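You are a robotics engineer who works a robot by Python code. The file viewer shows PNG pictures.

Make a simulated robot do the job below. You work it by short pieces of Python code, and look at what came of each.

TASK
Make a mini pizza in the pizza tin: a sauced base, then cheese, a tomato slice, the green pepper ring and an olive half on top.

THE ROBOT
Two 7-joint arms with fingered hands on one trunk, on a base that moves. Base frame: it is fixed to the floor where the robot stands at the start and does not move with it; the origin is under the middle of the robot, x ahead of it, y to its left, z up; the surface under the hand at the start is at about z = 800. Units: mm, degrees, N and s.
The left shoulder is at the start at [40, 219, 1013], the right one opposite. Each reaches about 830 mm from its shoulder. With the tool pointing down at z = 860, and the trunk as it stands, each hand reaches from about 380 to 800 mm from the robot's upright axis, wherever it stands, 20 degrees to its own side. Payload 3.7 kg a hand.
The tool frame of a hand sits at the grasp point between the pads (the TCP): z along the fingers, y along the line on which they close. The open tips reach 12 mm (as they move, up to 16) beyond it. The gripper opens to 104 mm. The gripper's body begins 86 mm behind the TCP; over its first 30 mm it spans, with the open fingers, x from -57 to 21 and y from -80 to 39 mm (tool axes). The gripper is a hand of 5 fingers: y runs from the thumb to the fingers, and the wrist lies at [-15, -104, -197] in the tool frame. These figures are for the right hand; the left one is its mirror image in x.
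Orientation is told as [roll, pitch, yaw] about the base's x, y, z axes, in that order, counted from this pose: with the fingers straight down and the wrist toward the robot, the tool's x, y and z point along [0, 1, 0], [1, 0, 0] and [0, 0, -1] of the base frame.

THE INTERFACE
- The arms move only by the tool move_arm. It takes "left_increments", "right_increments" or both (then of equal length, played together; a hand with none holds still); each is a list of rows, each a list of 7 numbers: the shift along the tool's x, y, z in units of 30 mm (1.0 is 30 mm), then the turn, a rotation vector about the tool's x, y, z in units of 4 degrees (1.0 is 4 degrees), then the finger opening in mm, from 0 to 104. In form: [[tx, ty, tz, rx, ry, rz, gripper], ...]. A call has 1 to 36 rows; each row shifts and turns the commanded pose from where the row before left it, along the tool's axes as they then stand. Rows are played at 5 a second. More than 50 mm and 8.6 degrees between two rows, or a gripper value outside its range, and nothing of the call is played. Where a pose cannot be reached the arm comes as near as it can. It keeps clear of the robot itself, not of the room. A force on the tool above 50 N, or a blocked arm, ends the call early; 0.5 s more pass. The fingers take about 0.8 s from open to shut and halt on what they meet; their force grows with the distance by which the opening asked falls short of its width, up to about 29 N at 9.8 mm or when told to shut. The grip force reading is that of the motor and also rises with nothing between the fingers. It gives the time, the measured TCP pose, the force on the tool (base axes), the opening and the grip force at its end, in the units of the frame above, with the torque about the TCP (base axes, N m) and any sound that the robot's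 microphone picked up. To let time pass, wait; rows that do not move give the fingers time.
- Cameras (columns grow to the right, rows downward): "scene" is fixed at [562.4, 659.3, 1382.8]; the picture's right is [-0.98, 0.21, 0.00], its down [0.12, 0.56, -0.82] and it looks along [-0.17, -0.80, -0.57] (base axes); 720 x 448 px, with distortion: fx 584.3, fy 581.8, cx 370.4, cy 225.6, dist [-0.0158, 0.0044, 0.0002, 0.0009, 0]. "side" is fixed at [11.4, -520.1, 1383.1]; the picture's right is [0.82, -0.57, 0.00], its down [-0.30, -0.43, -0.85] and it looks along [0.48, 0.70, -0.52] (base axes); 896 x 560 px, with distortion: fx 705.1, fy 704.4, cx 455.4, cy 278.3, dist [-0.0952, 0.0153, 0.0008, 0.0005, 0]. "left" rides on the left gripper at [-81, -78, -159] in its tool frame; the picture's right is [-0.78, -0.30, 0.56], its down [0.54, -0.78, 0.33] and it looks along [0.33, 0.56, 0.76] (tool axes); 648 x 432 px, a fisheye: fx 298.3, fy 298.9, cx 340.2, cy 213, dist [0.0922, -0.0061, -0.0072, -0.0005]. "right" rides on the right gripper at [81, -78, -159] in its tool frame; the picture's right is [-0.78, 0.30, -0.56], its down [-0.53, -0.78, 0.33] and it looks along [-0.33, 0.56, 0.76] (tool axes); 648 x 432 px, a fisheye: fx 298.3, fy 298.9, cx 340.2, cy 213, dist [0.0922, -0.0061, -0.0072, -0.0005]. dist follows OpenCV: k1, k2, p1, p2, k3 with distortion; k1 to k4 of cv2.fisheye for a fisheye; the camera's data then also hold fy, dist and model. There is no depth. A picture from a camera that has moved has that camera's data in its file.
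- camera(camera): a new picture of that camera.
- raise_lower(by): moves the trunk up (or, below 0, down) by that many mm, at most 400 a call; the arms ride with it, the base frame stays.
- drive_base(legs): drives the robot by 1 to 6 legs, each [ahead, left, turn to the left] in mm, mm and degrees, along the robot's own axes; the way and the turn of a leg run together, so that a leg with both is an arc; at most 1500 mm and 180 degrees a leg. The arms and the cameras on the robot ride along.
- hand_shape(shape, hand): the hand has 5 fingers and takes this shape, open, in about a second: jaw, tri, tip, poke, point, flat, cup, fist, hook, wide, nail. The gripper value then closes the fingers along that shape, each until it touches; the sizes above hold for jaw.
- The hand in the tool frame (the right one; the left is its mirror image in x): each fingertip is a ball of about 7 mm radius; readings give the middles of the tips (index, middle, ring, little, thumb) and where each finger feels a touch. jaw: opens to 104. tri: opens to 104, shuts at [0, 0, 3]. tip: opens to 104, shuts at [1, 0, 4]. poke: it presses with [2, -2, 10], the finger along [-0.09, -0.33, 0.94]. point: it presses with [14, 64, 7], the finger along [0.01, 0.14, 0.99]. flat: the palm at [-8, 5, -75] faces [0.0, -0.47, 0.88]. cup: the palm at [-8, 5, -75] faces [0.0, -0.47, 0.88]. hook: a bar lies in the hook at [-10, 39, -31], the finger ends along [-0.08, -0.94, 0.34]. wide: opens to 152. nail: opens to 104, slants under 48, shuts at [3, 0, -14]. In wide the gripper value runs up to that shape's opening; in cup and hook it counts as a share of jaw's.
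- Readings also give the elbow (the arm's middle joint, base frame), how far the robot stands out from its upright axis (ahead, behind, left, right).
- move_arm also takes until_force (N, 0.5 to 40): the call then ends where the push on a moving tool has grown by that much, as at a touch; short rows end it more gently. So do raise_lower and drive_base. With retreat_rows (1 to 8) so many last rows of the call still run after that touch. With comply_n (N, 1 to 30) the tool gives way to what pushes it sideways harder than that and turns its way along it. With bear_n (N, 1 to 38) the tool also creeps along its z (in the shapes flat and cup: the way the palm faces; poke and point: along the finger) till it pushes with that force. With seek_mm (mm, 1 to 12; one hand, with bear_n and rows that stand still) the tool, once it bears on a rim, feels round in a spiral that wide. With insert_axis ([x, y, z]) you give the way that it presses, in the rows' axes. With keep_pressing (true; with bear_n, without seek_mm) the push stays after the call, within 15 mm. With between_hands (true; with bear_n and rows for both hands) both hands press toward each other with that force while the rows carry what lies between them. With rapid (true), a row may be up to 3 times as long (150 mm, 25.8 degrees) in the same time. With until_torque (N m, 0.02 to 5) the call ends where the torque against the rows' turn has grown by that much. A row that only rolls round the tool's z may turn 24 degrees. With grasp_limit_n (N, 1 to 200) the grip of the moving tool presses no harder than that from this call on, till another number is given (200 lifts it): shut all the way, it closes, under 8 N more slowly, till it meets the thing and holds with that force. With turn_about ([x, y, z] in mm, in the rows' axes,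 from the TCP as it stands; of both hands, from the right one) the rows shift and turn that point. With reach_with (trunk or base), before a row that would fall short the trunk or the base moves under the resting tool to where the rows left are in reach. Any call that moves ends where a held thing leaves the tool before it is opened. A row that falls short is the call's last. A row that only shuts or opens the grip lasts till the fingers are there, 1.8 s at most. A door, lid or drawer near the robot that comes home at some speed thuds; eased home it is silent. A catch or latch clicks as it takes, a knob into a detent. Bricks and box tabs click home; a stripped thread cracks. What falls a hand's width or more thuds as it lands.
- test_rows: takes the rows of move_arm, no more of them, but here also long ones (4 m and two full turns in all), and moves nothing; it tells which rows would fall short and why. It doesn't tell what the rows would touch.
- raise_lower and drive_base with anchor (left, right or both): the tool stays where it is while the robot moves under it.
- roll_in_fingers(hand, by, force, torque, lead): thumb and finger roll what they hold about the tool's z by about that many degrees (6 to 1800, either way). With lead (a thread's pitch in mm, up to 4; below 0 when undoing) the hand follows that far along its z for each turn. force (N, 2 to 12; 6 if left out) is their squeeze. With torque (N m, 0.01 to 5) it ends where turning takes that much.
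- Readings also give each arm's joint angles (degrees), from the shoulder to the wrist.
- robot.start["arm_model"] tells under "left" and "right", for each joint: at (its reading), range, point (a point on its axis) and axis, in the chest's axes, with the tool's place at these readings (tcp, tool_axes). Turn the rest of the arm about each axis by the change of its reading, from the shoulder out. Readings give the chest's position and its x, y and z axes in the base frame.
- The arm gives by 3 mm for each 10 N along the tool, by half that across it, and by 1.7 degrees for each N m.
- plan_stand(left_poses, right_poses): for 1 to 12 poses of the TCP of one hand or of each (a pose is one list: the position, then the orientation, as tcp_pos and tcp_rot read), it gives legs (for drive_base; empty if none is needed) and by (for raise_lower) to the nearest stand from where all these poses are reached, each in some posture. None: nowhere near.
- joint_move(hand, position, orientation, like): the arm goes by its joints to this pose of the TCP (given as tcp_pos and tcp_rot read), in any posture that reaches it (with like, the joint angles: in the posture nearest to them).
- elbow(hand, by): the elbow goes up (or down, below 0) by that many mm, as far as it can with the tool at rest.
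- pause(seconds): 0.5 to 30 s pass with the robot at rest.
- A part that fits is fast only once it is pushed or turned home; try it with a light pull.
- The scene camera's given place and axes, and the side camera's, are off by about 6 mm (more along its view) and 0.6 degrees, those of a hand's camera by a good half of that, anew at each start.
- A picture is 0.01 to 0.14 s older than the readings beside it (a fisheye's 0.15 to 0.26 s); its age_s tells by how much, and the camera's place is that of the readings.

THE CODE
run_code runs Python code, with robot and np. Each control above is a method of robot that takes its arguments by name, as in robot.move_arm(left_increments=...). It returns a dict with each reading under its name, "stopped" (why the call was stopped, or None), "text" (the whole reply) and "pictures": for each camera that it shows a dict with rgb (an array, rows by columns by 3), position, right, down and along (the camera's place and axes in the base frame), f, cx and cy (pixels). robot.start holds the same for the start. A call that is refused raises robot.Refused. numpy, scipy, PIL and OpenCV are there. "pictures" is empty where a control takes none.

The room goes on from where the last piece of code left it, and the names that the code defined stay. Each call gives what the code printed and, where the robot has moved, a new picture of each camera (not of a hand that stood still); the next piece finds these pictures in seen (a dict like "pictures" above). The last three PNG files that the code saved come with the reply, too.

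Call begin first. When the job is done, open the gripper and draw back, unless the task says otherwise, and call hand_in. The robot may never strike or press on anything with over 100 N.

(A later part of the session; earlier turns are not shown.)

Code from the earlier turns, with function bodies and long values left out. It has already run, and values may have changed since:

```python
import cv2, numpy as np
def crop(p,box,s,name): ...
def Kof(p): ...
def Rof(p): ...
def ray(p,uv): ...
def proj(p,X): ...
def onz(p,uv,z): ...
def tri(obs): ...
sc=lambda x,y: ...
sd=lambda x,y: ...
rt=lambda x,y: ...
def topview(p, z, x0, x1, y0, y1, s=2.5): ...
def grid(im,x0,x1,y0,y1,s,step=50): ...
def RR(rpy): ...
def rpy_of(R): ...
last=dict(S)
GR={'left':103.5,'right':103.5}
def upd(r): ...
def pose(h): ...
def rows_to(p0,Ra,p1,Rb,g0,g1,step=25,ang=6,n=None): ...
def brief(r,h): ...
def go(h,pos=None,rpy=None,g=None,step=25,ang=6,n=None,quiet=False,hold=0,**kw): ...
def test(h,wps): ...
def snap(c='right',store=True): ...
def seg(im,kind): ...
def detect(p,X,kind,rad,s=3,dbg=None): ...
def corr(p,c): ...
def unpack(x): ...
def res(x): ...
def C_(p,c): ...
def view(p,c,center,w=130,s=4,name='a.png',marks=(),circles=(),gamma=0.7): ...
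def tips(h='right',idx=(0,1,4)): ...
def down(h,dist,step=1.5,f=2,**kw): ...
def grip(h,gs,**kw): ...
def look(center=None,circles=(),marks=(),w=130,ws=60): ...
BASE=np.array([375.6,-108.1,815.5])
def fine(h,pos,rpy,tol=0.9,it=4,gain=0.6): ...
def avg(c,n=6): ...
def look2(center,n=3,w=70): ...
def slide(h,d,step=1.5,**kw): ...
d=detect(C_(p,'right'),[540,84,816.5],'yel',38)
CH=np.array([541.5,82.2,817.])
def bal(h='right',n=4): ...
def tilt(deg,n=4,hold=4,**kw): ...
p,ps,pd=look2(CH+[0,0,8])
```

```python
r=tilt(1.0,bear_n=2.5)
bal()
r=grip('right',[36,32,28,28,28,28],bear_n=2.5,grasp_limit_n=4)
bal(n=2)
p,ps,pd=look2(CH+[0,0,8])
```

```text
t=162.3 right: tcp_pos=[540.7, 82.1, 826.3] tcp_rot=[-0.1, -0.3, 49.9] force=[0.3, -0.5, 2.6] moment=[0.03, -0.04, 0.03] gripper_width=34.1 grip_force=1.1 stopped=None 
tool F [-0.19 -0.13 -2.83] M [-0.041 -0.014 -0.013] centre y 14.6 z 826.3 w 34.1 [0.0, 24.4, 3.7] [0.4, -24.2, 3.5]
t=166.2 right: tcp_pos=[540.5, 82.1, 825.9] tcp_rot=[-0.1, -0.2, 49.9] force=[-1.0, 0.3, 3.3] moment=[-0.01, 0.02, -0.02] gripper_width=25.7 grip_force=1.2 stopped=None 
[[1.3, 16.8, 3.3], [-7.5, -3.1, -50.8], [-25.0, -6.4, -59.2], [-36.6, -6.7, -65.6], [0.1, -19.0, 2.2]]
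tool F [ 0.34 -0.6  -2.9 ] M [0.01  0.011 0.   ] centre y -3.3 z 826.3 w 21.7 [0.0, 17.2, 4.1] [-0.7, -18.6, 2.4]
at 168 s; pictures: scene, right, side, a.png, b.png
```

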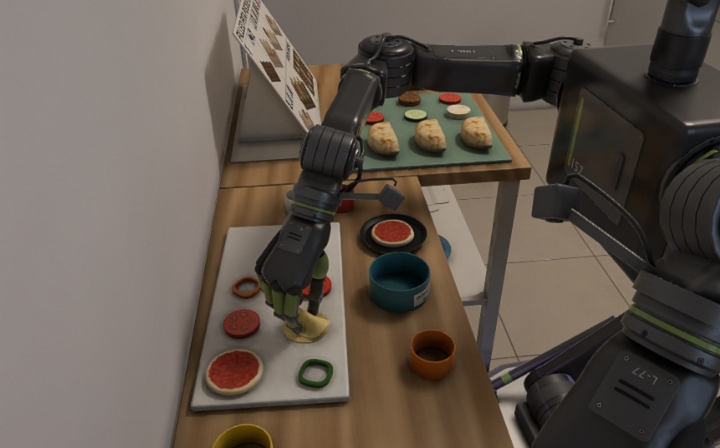

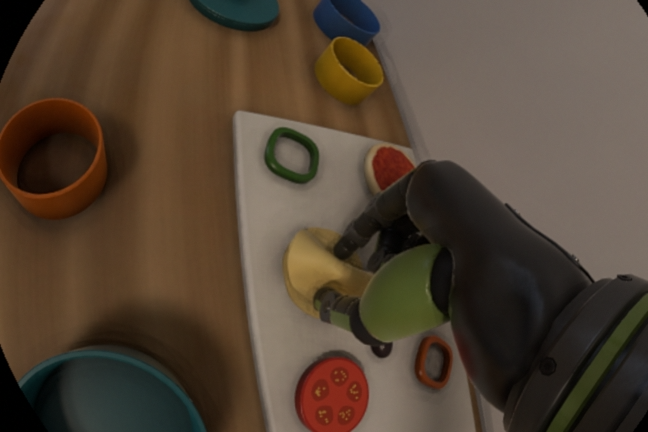

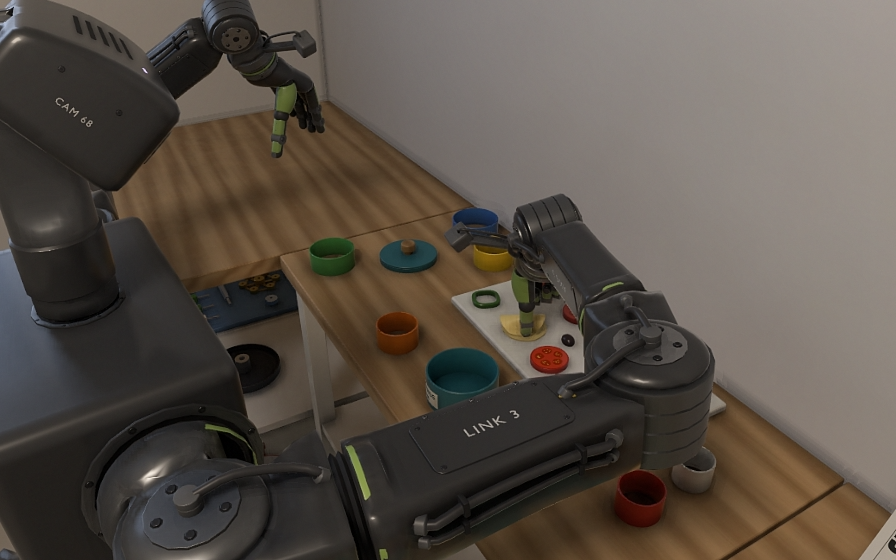

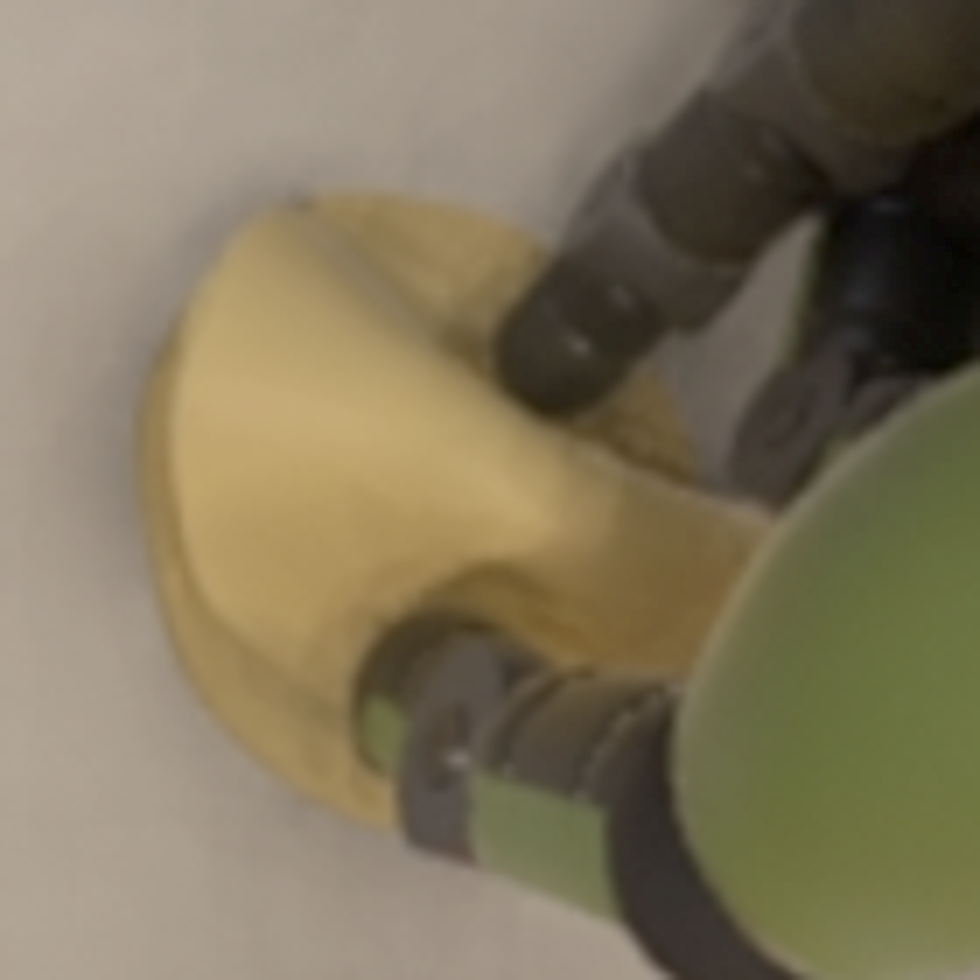

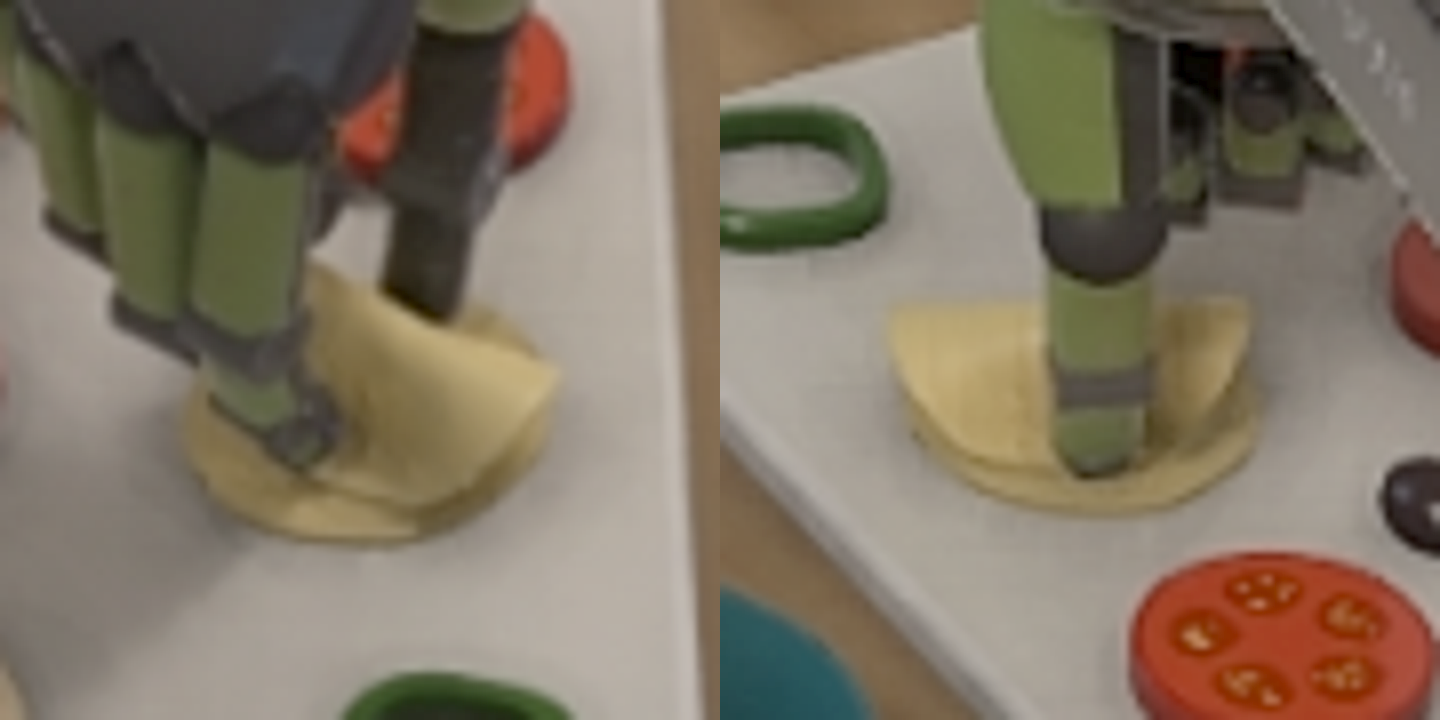

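```python
r=grip('right',[24,20,20,20,20],bear_n=2.5,grasp_limit_n=3)
bal(n=2)
p,ps,pd=look2(CH+[0,0,8])
```

```text
t=169.3 right: tcp_pos=[540.5, 82.1, 826.2] tcp_rot=[0.0, -0.2, 50.0] force=[0.2, -0.2, 2.6] moment=[-0.02, 0.01, 0.01] gripper_width=17.6 grip_force=1.1 stopped=None 
[[0.7, 14.9, 2.6], [-9.1, -4.0, -51.6], [-24.3, -6.2, -59.5], [-37.0, -7.2, -65.0], [-0.3, -14.7, 2.3]]
tool F [ 0.06 -0.23 -3.3 ] M [0.026 0.031 0.03 ] centre y -7.8 z 826.5 w 13.5 [1.1, 14.2, 3.9] [-0.3, -14.7, 2.3]
at 171 s; pictures: scene, right, side, a.png, b.png
```

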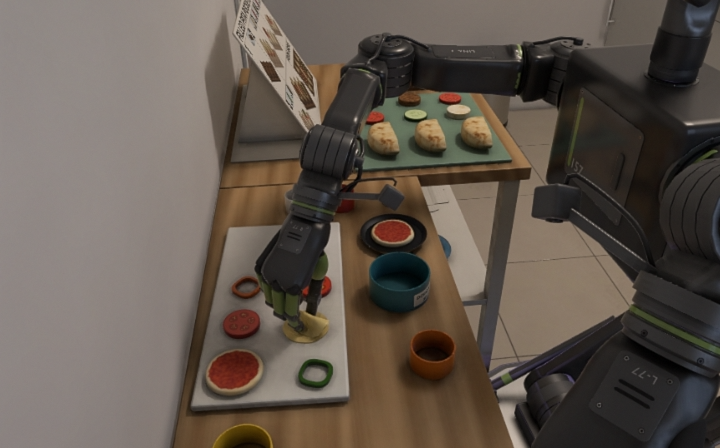

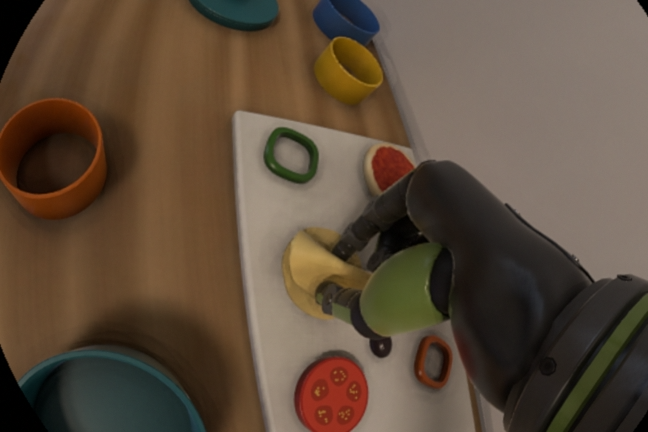

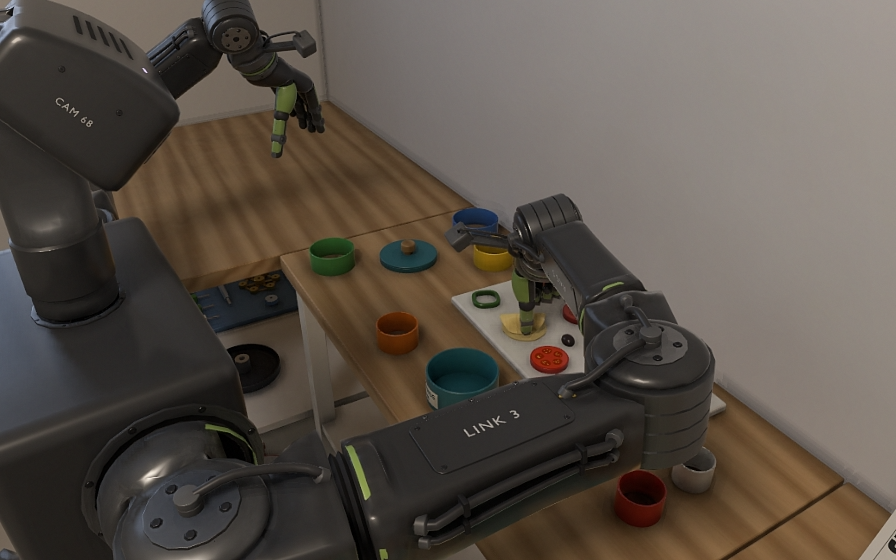

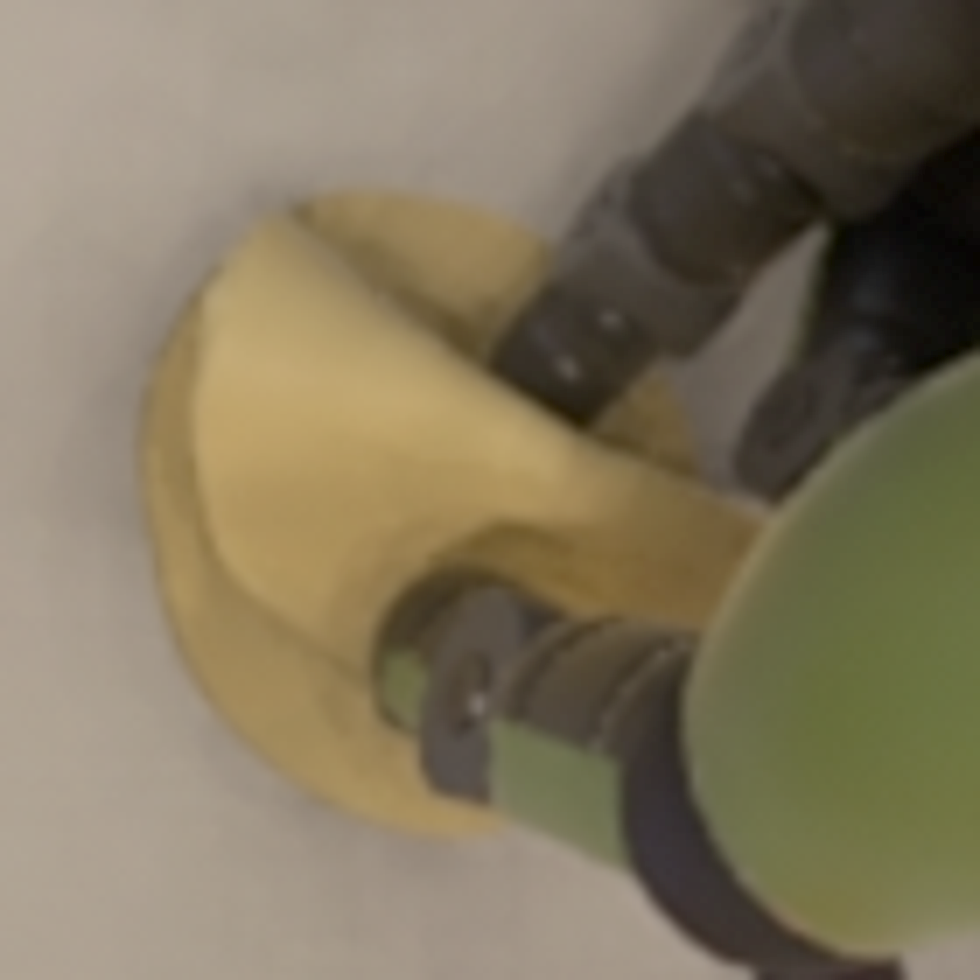

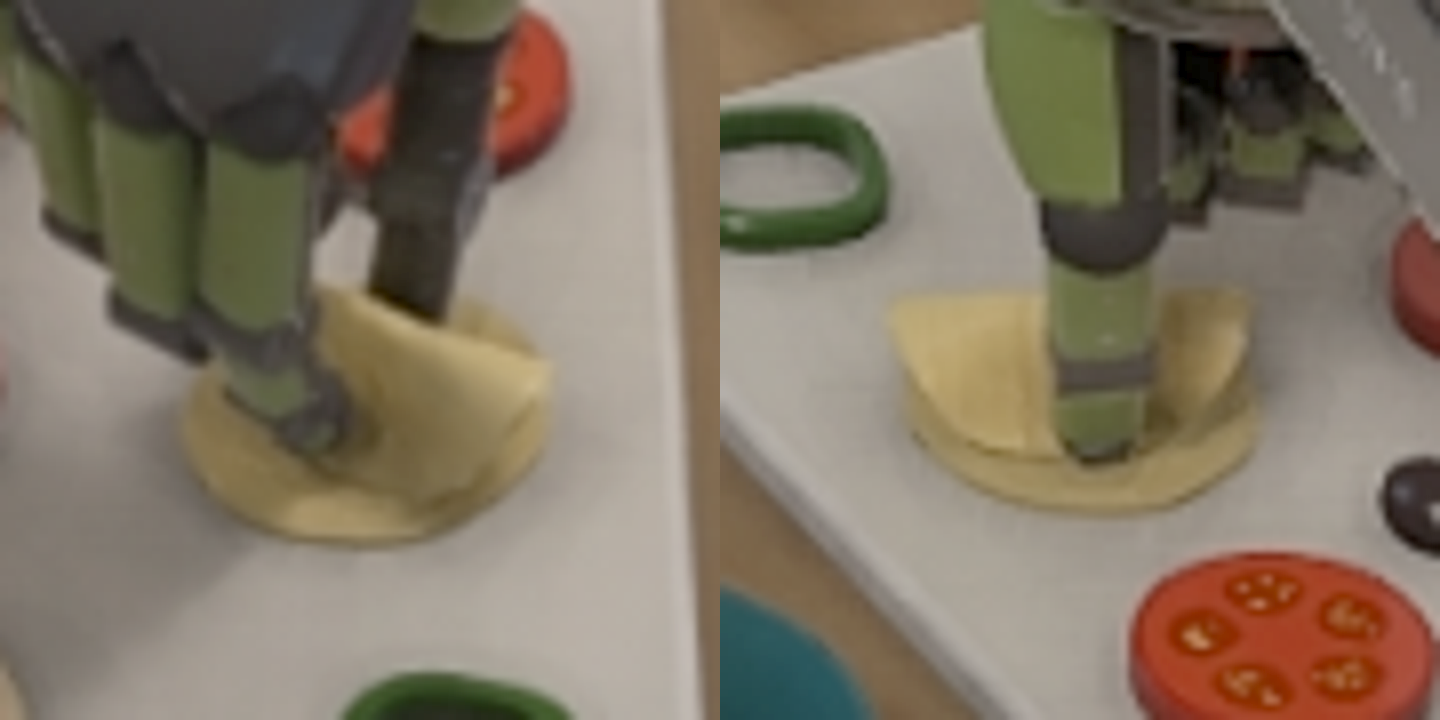

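```python
r=grip('right',[13,13,13],grasp_limit_n=2.5)
r=down('right',-12,step=1,f=0); print(r['right_fingertips'])
p,ps,pd=look2(CH+[0,0,14])
```

```text
t=171.6 right: tcp_pos=[540.5, 82.2, 826.5] tcp_rot=[0.0, -0.2, 50.0] force=[-0.1, -0.3, 3.1] moment=[0.01, 0.03, 0.0] gripper_width=13.5 grip_force=0.1 stopped=None 
[[1.1, 14.2, 3.9], [-9.4, -3.1, -47.3], [-25.2, -7.3, -54.8], [-35.6, -8.3, -61.8], [-0.3, -14.7, 2.3]]
t=174.3 right: tcp_pos=[540.8, 82.2, 839.5] tcp_rot=[0.0, -0.2, 50.0] force=[-0.6, 0.1, -0.1] moment=[0.02, -0.01, -0.01] gripper_width=10.9 grip_force=0.0 stopped=None 
[[-0.3, 13.1, 4.3], [-9.4, -3.1, -47.3], [-25.2, -7.3, -54.8], [-35.6, -8.3, -61.8], [-0.1, -14.3, 3.6]]
at 175 s; pictures: scene, right, side, a.png, b.png
```

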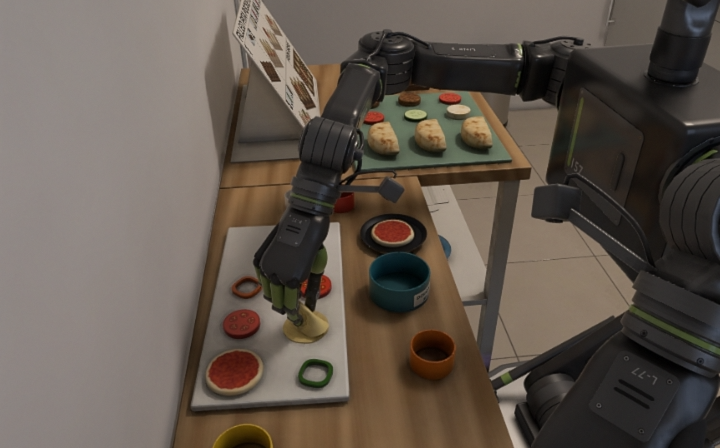

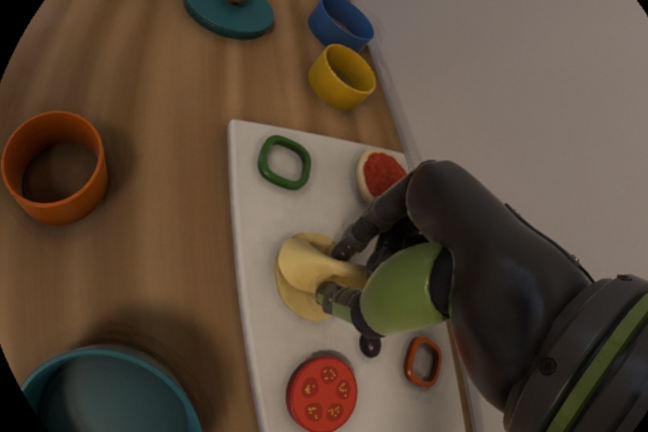

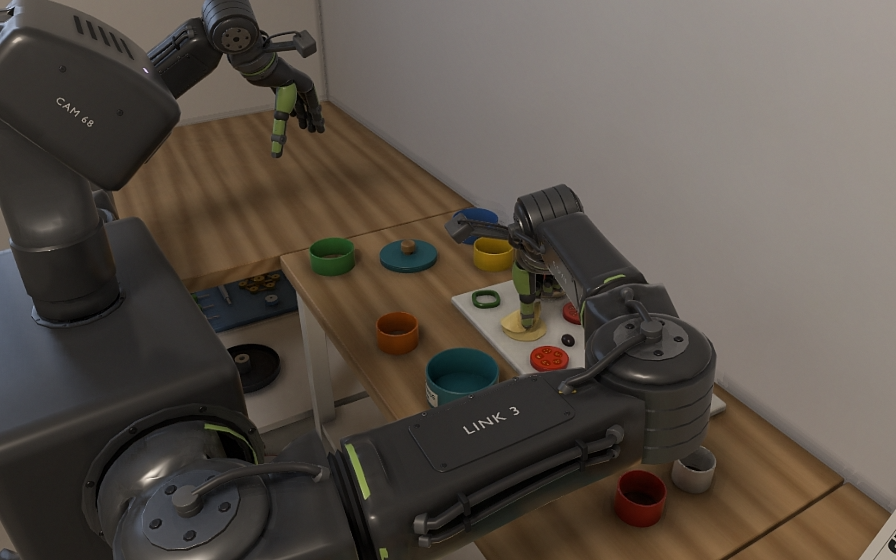

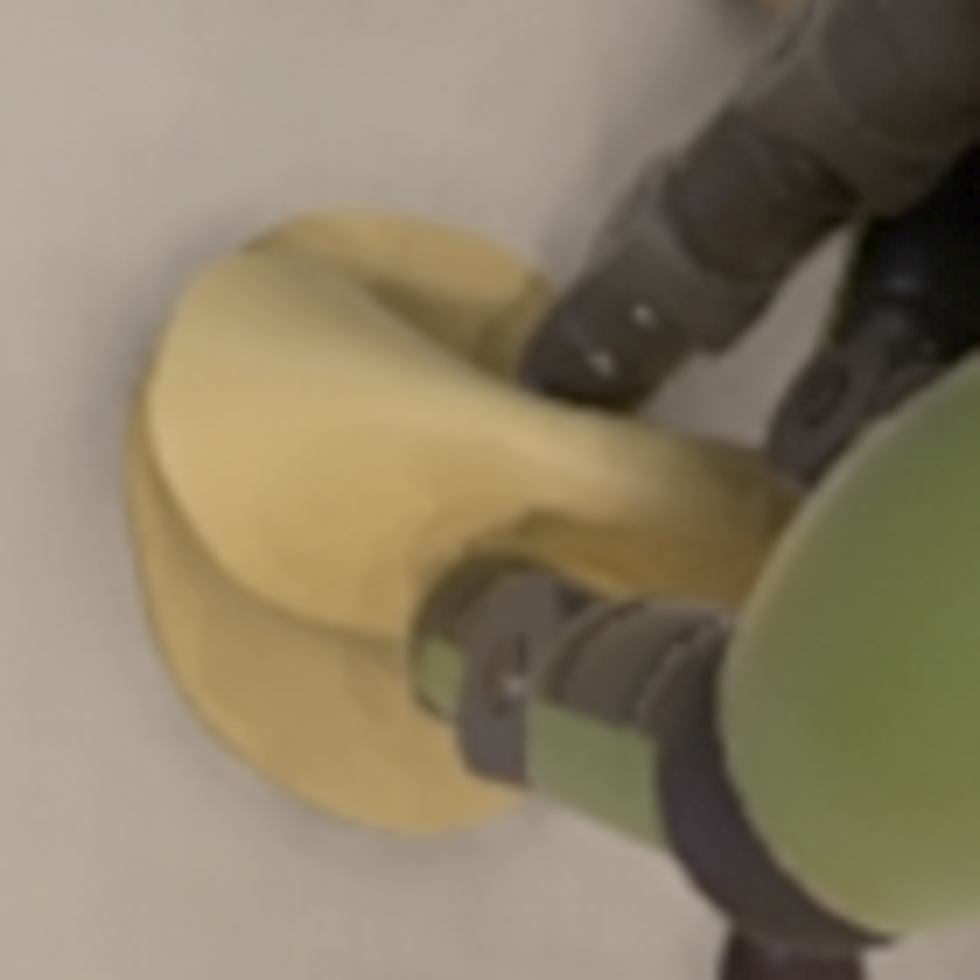

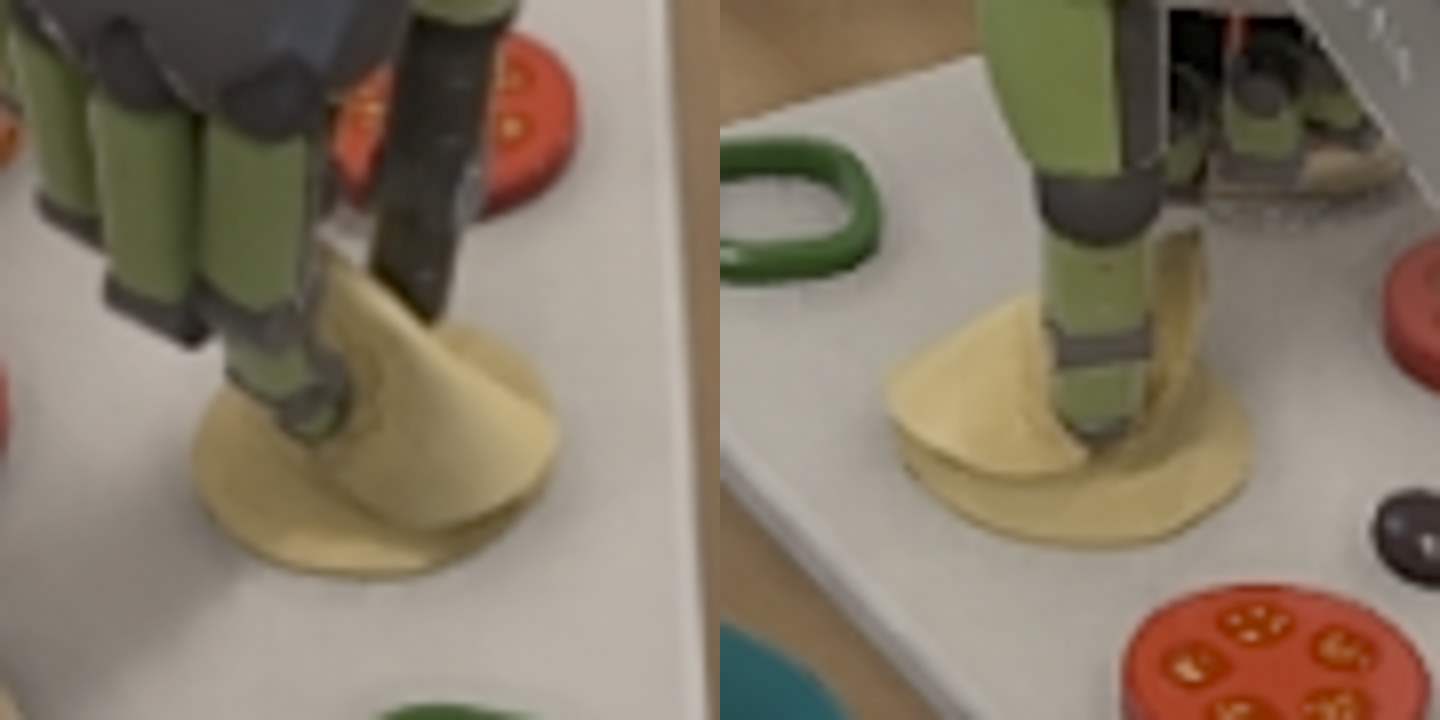

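```python
r=down('right',11.5,step=1,f=0)
p,ps,pd=look2(CH+[0,0,10])
```

```text
t=177.7 right: tcp_pos=[540.3, 82.3, 826.2] tcp_rot=[0.0, -0.4, 50.0] force=[0.5, 0.2, 3.2] moment=[0.06, -0.05, -0.01] gripper_width=15.1 grip_force=0.0 stopped=None
at 178 s; pictures: scene, right, side, a.png, b.png
```

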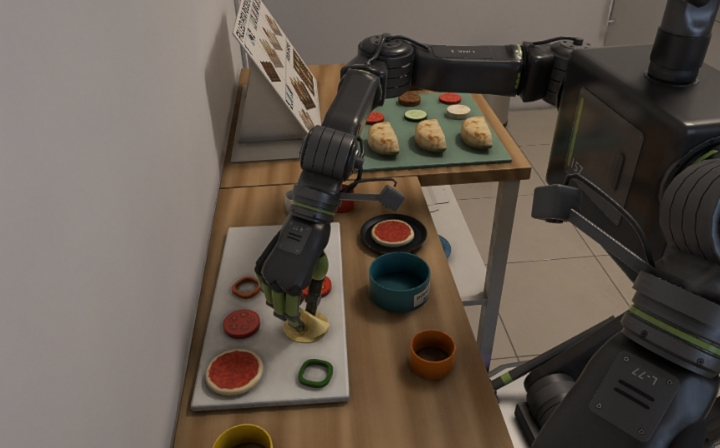

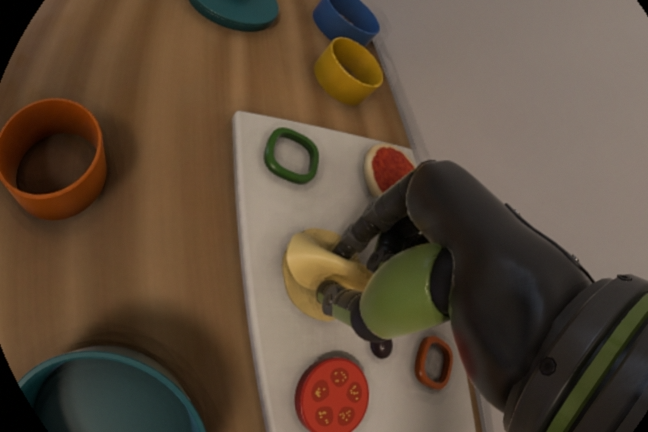

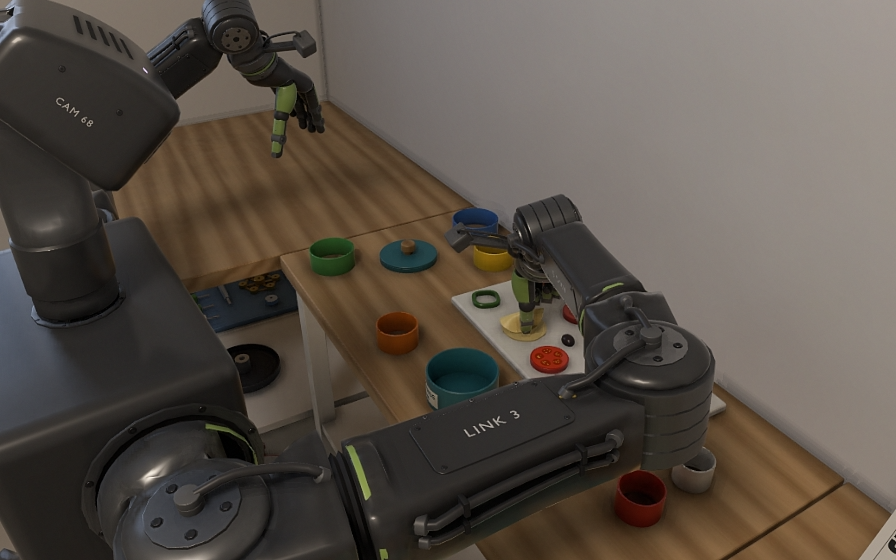

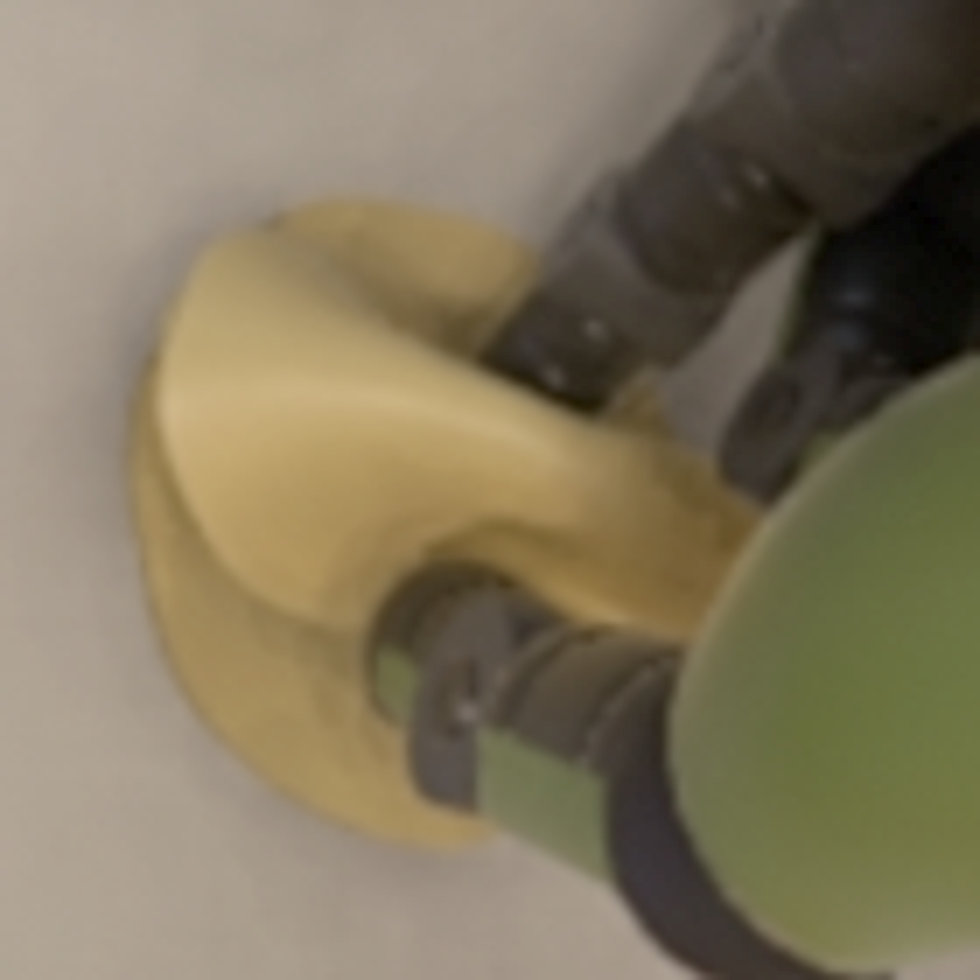

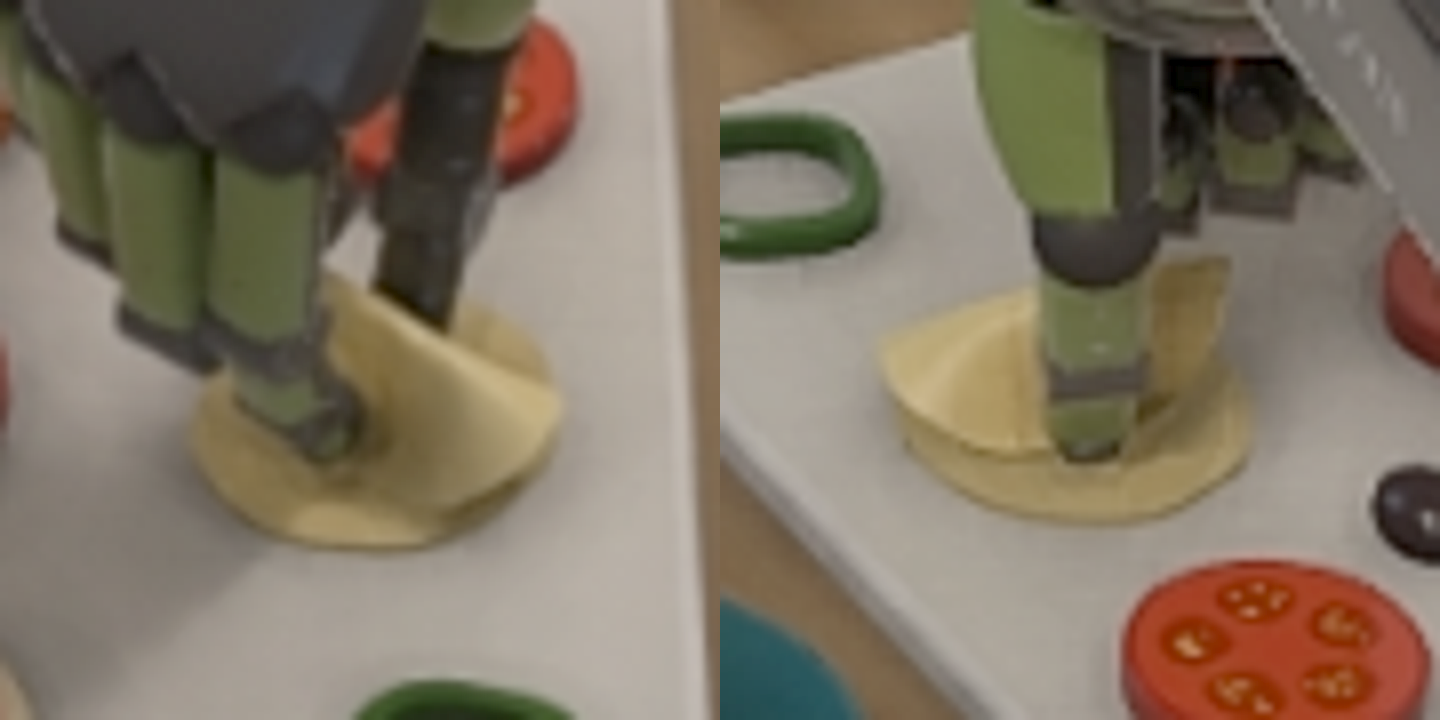

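```python
r=down('right',-1.2,step=0.6,f=0)
r=grip('right',[9,5,2,2,2],grasp_limit_n=3)
r=down('right',-10,step=1,f=0); print(r['right_fingertips'])
p,ps,pd=look2(CH+[0,0,14])
```

```text
t=179.1 right: tcp_pos=[540.6, 80.8, 827.2] tcp_rot=[0.0, -0.3, 50.0] force=[0.7, 0.5, 0.9] moment=[0.01, -0.02, 0.03] gripper_width=11.8 grip_force=0.9 stopped=None 
t=180.2 right: tcp_pos=[540.7, 80.9, 827.4] tcp_rot=[0.0, -0.3, 50.0] force=[0.2, -0.1, 0.0] moment=[0.0, -0.04, 0.02] gripper_width=9.2 grip_force=2.7 stopped=None 
[[1.3, 8.0, 2.5], [-8.1, -4.1, -53.2], [-24.8, -5.4, -60.4], [-35.9, -7.1, -65.1], [1.5, -10.3, 2.7]]
t=182.5 right: tcp_pos=[540.1, 81.1, 836.8] tcp_rot=[0.0, -0.3, 50.0] force=[0.2, -0.1, 0.5] moment=[0.01, -0.01, -0.02] gripper_width=9.1 grip_force=3.4 stopped=None 
[[1.3, 8.0, 2.5], [-8.1, -4.1, -53.2], [-24.8, -5.4, -60.4], [-35.9, -7.1, -65.1], [1.5, -10.3, 2.7]]
at 183 s; pictures: scene, right, side, a.png, b.png
```

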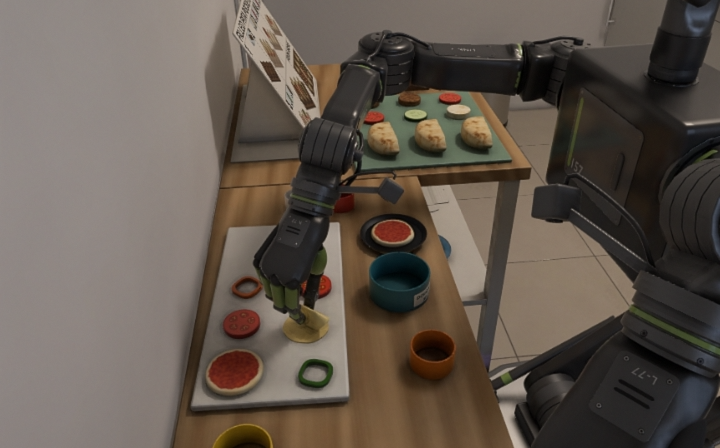

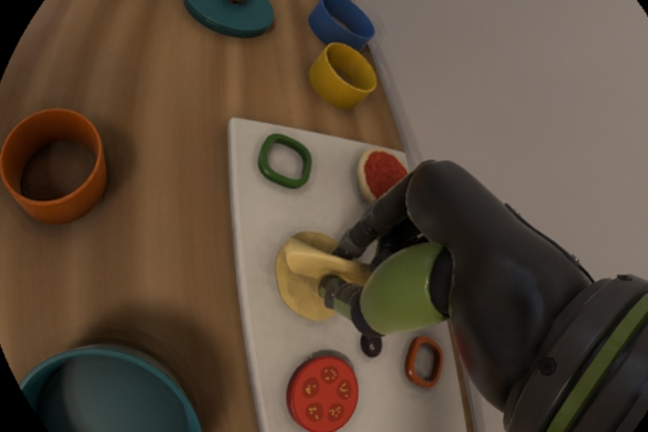

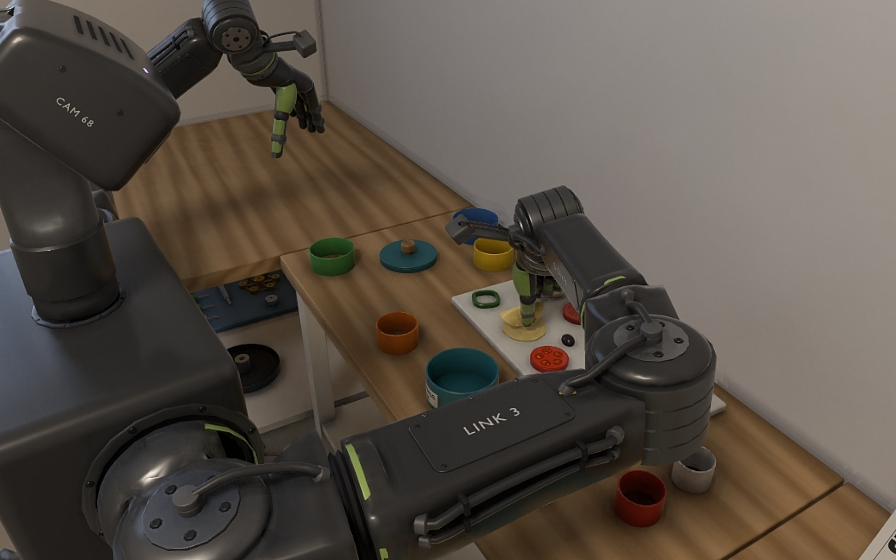

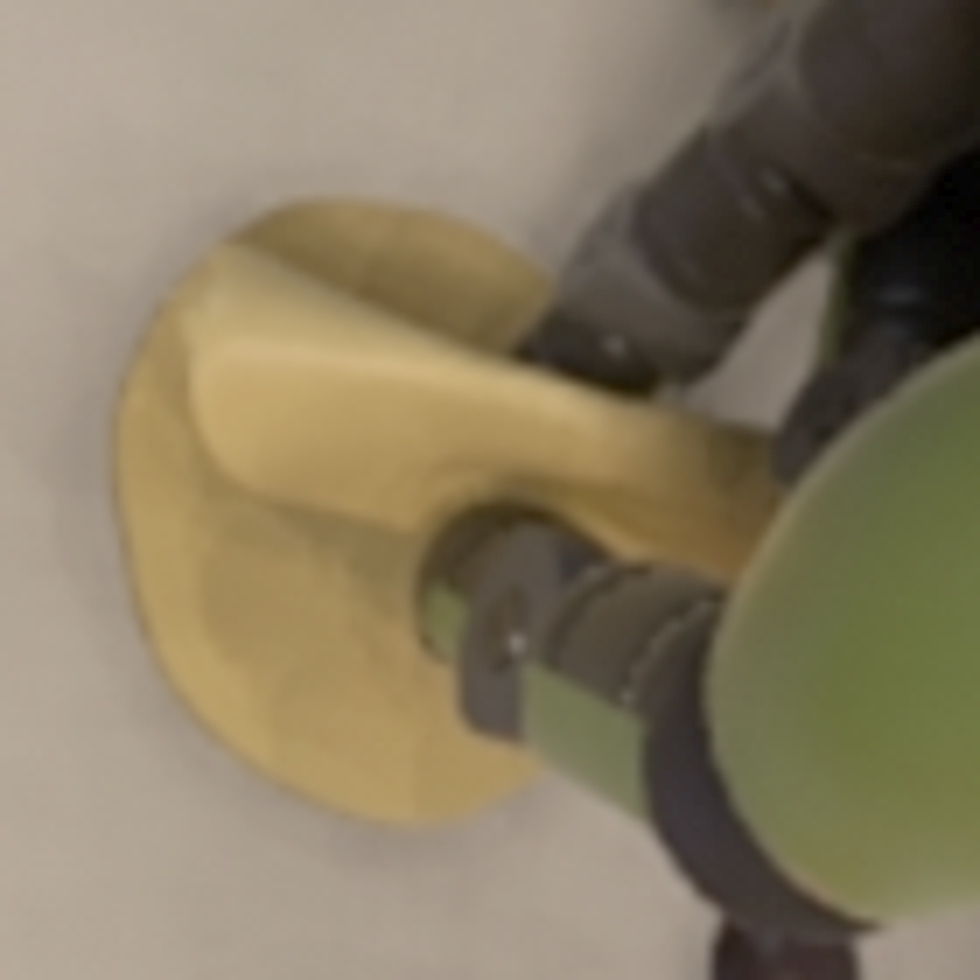

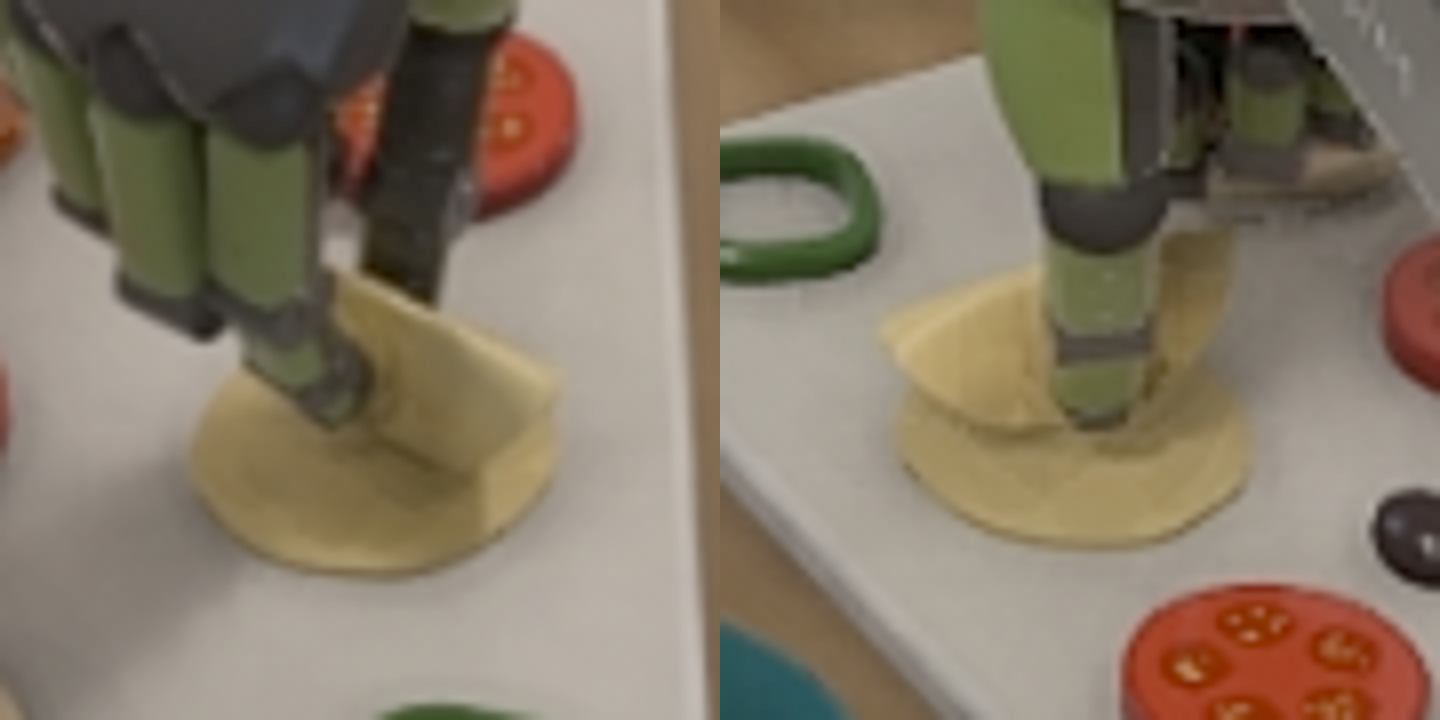

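```python
go('right',(538,70,862),(0,0,45),step=6)
go('right',(490,-70,862),(0,0,25),step=14)
go('right',(BASE[0],BASE[1],855),(0,0,15),step=14)
go('right',(BASE[0],BASE[1],836),(0,0,15),step=5,hold=1)
fine('right',(BASE[0],BASE[1],835),(0,0,15),it=2)
p,ps,pd=look2(BASE+[0,0,14],w=80)
```

```text
t=184.4 right: tcp_pos=[538.5, 71.6, 861.6] tcp_rot=[-0.1, 0.2, 44.9] force=[-0.4, 0.3, 0.3] moment=[-0.01, 0.01, -0.01] gripper_width=9.1 grip_force=3.1 stopped=None 
t=187.1 right: tcp_pos=[488.4, -71.1, 862.6] tcp_rot=[0.1, 0.0, 24.9] force=[0.6, 0.3, -0.2] moment=[0.0, -0.05, 0.01] gripper_width=9.1 grip_force=3.6 stopped=None 
t=190.0 right: tcp_pos=[376.6, -108.2, 853.7] tcp_rot=[-0.1, 0.1, 15.1] force=[-0.6, 0.5, -0.3] moment=[0.02, 0.01, 0.01] gripper_width=9.1 grip_force=2.8 stopped=None 
t=191.0 right: tcp_pos=[375.8, -106.9, 837.3] tcp_rot=[-0.1, 0.1, 15.2] force=[-1.3, -0.2, 0.1] moment=[-0.03, 0.02, 0.0] gripper_width=9.1 grip_force=2.6 stopped=None 
fine [376.0, -107.7, 835.3] [0.1, -0.1, 14.7]
at 192 s; pictures: scene, right, side, a.png, b.png
```

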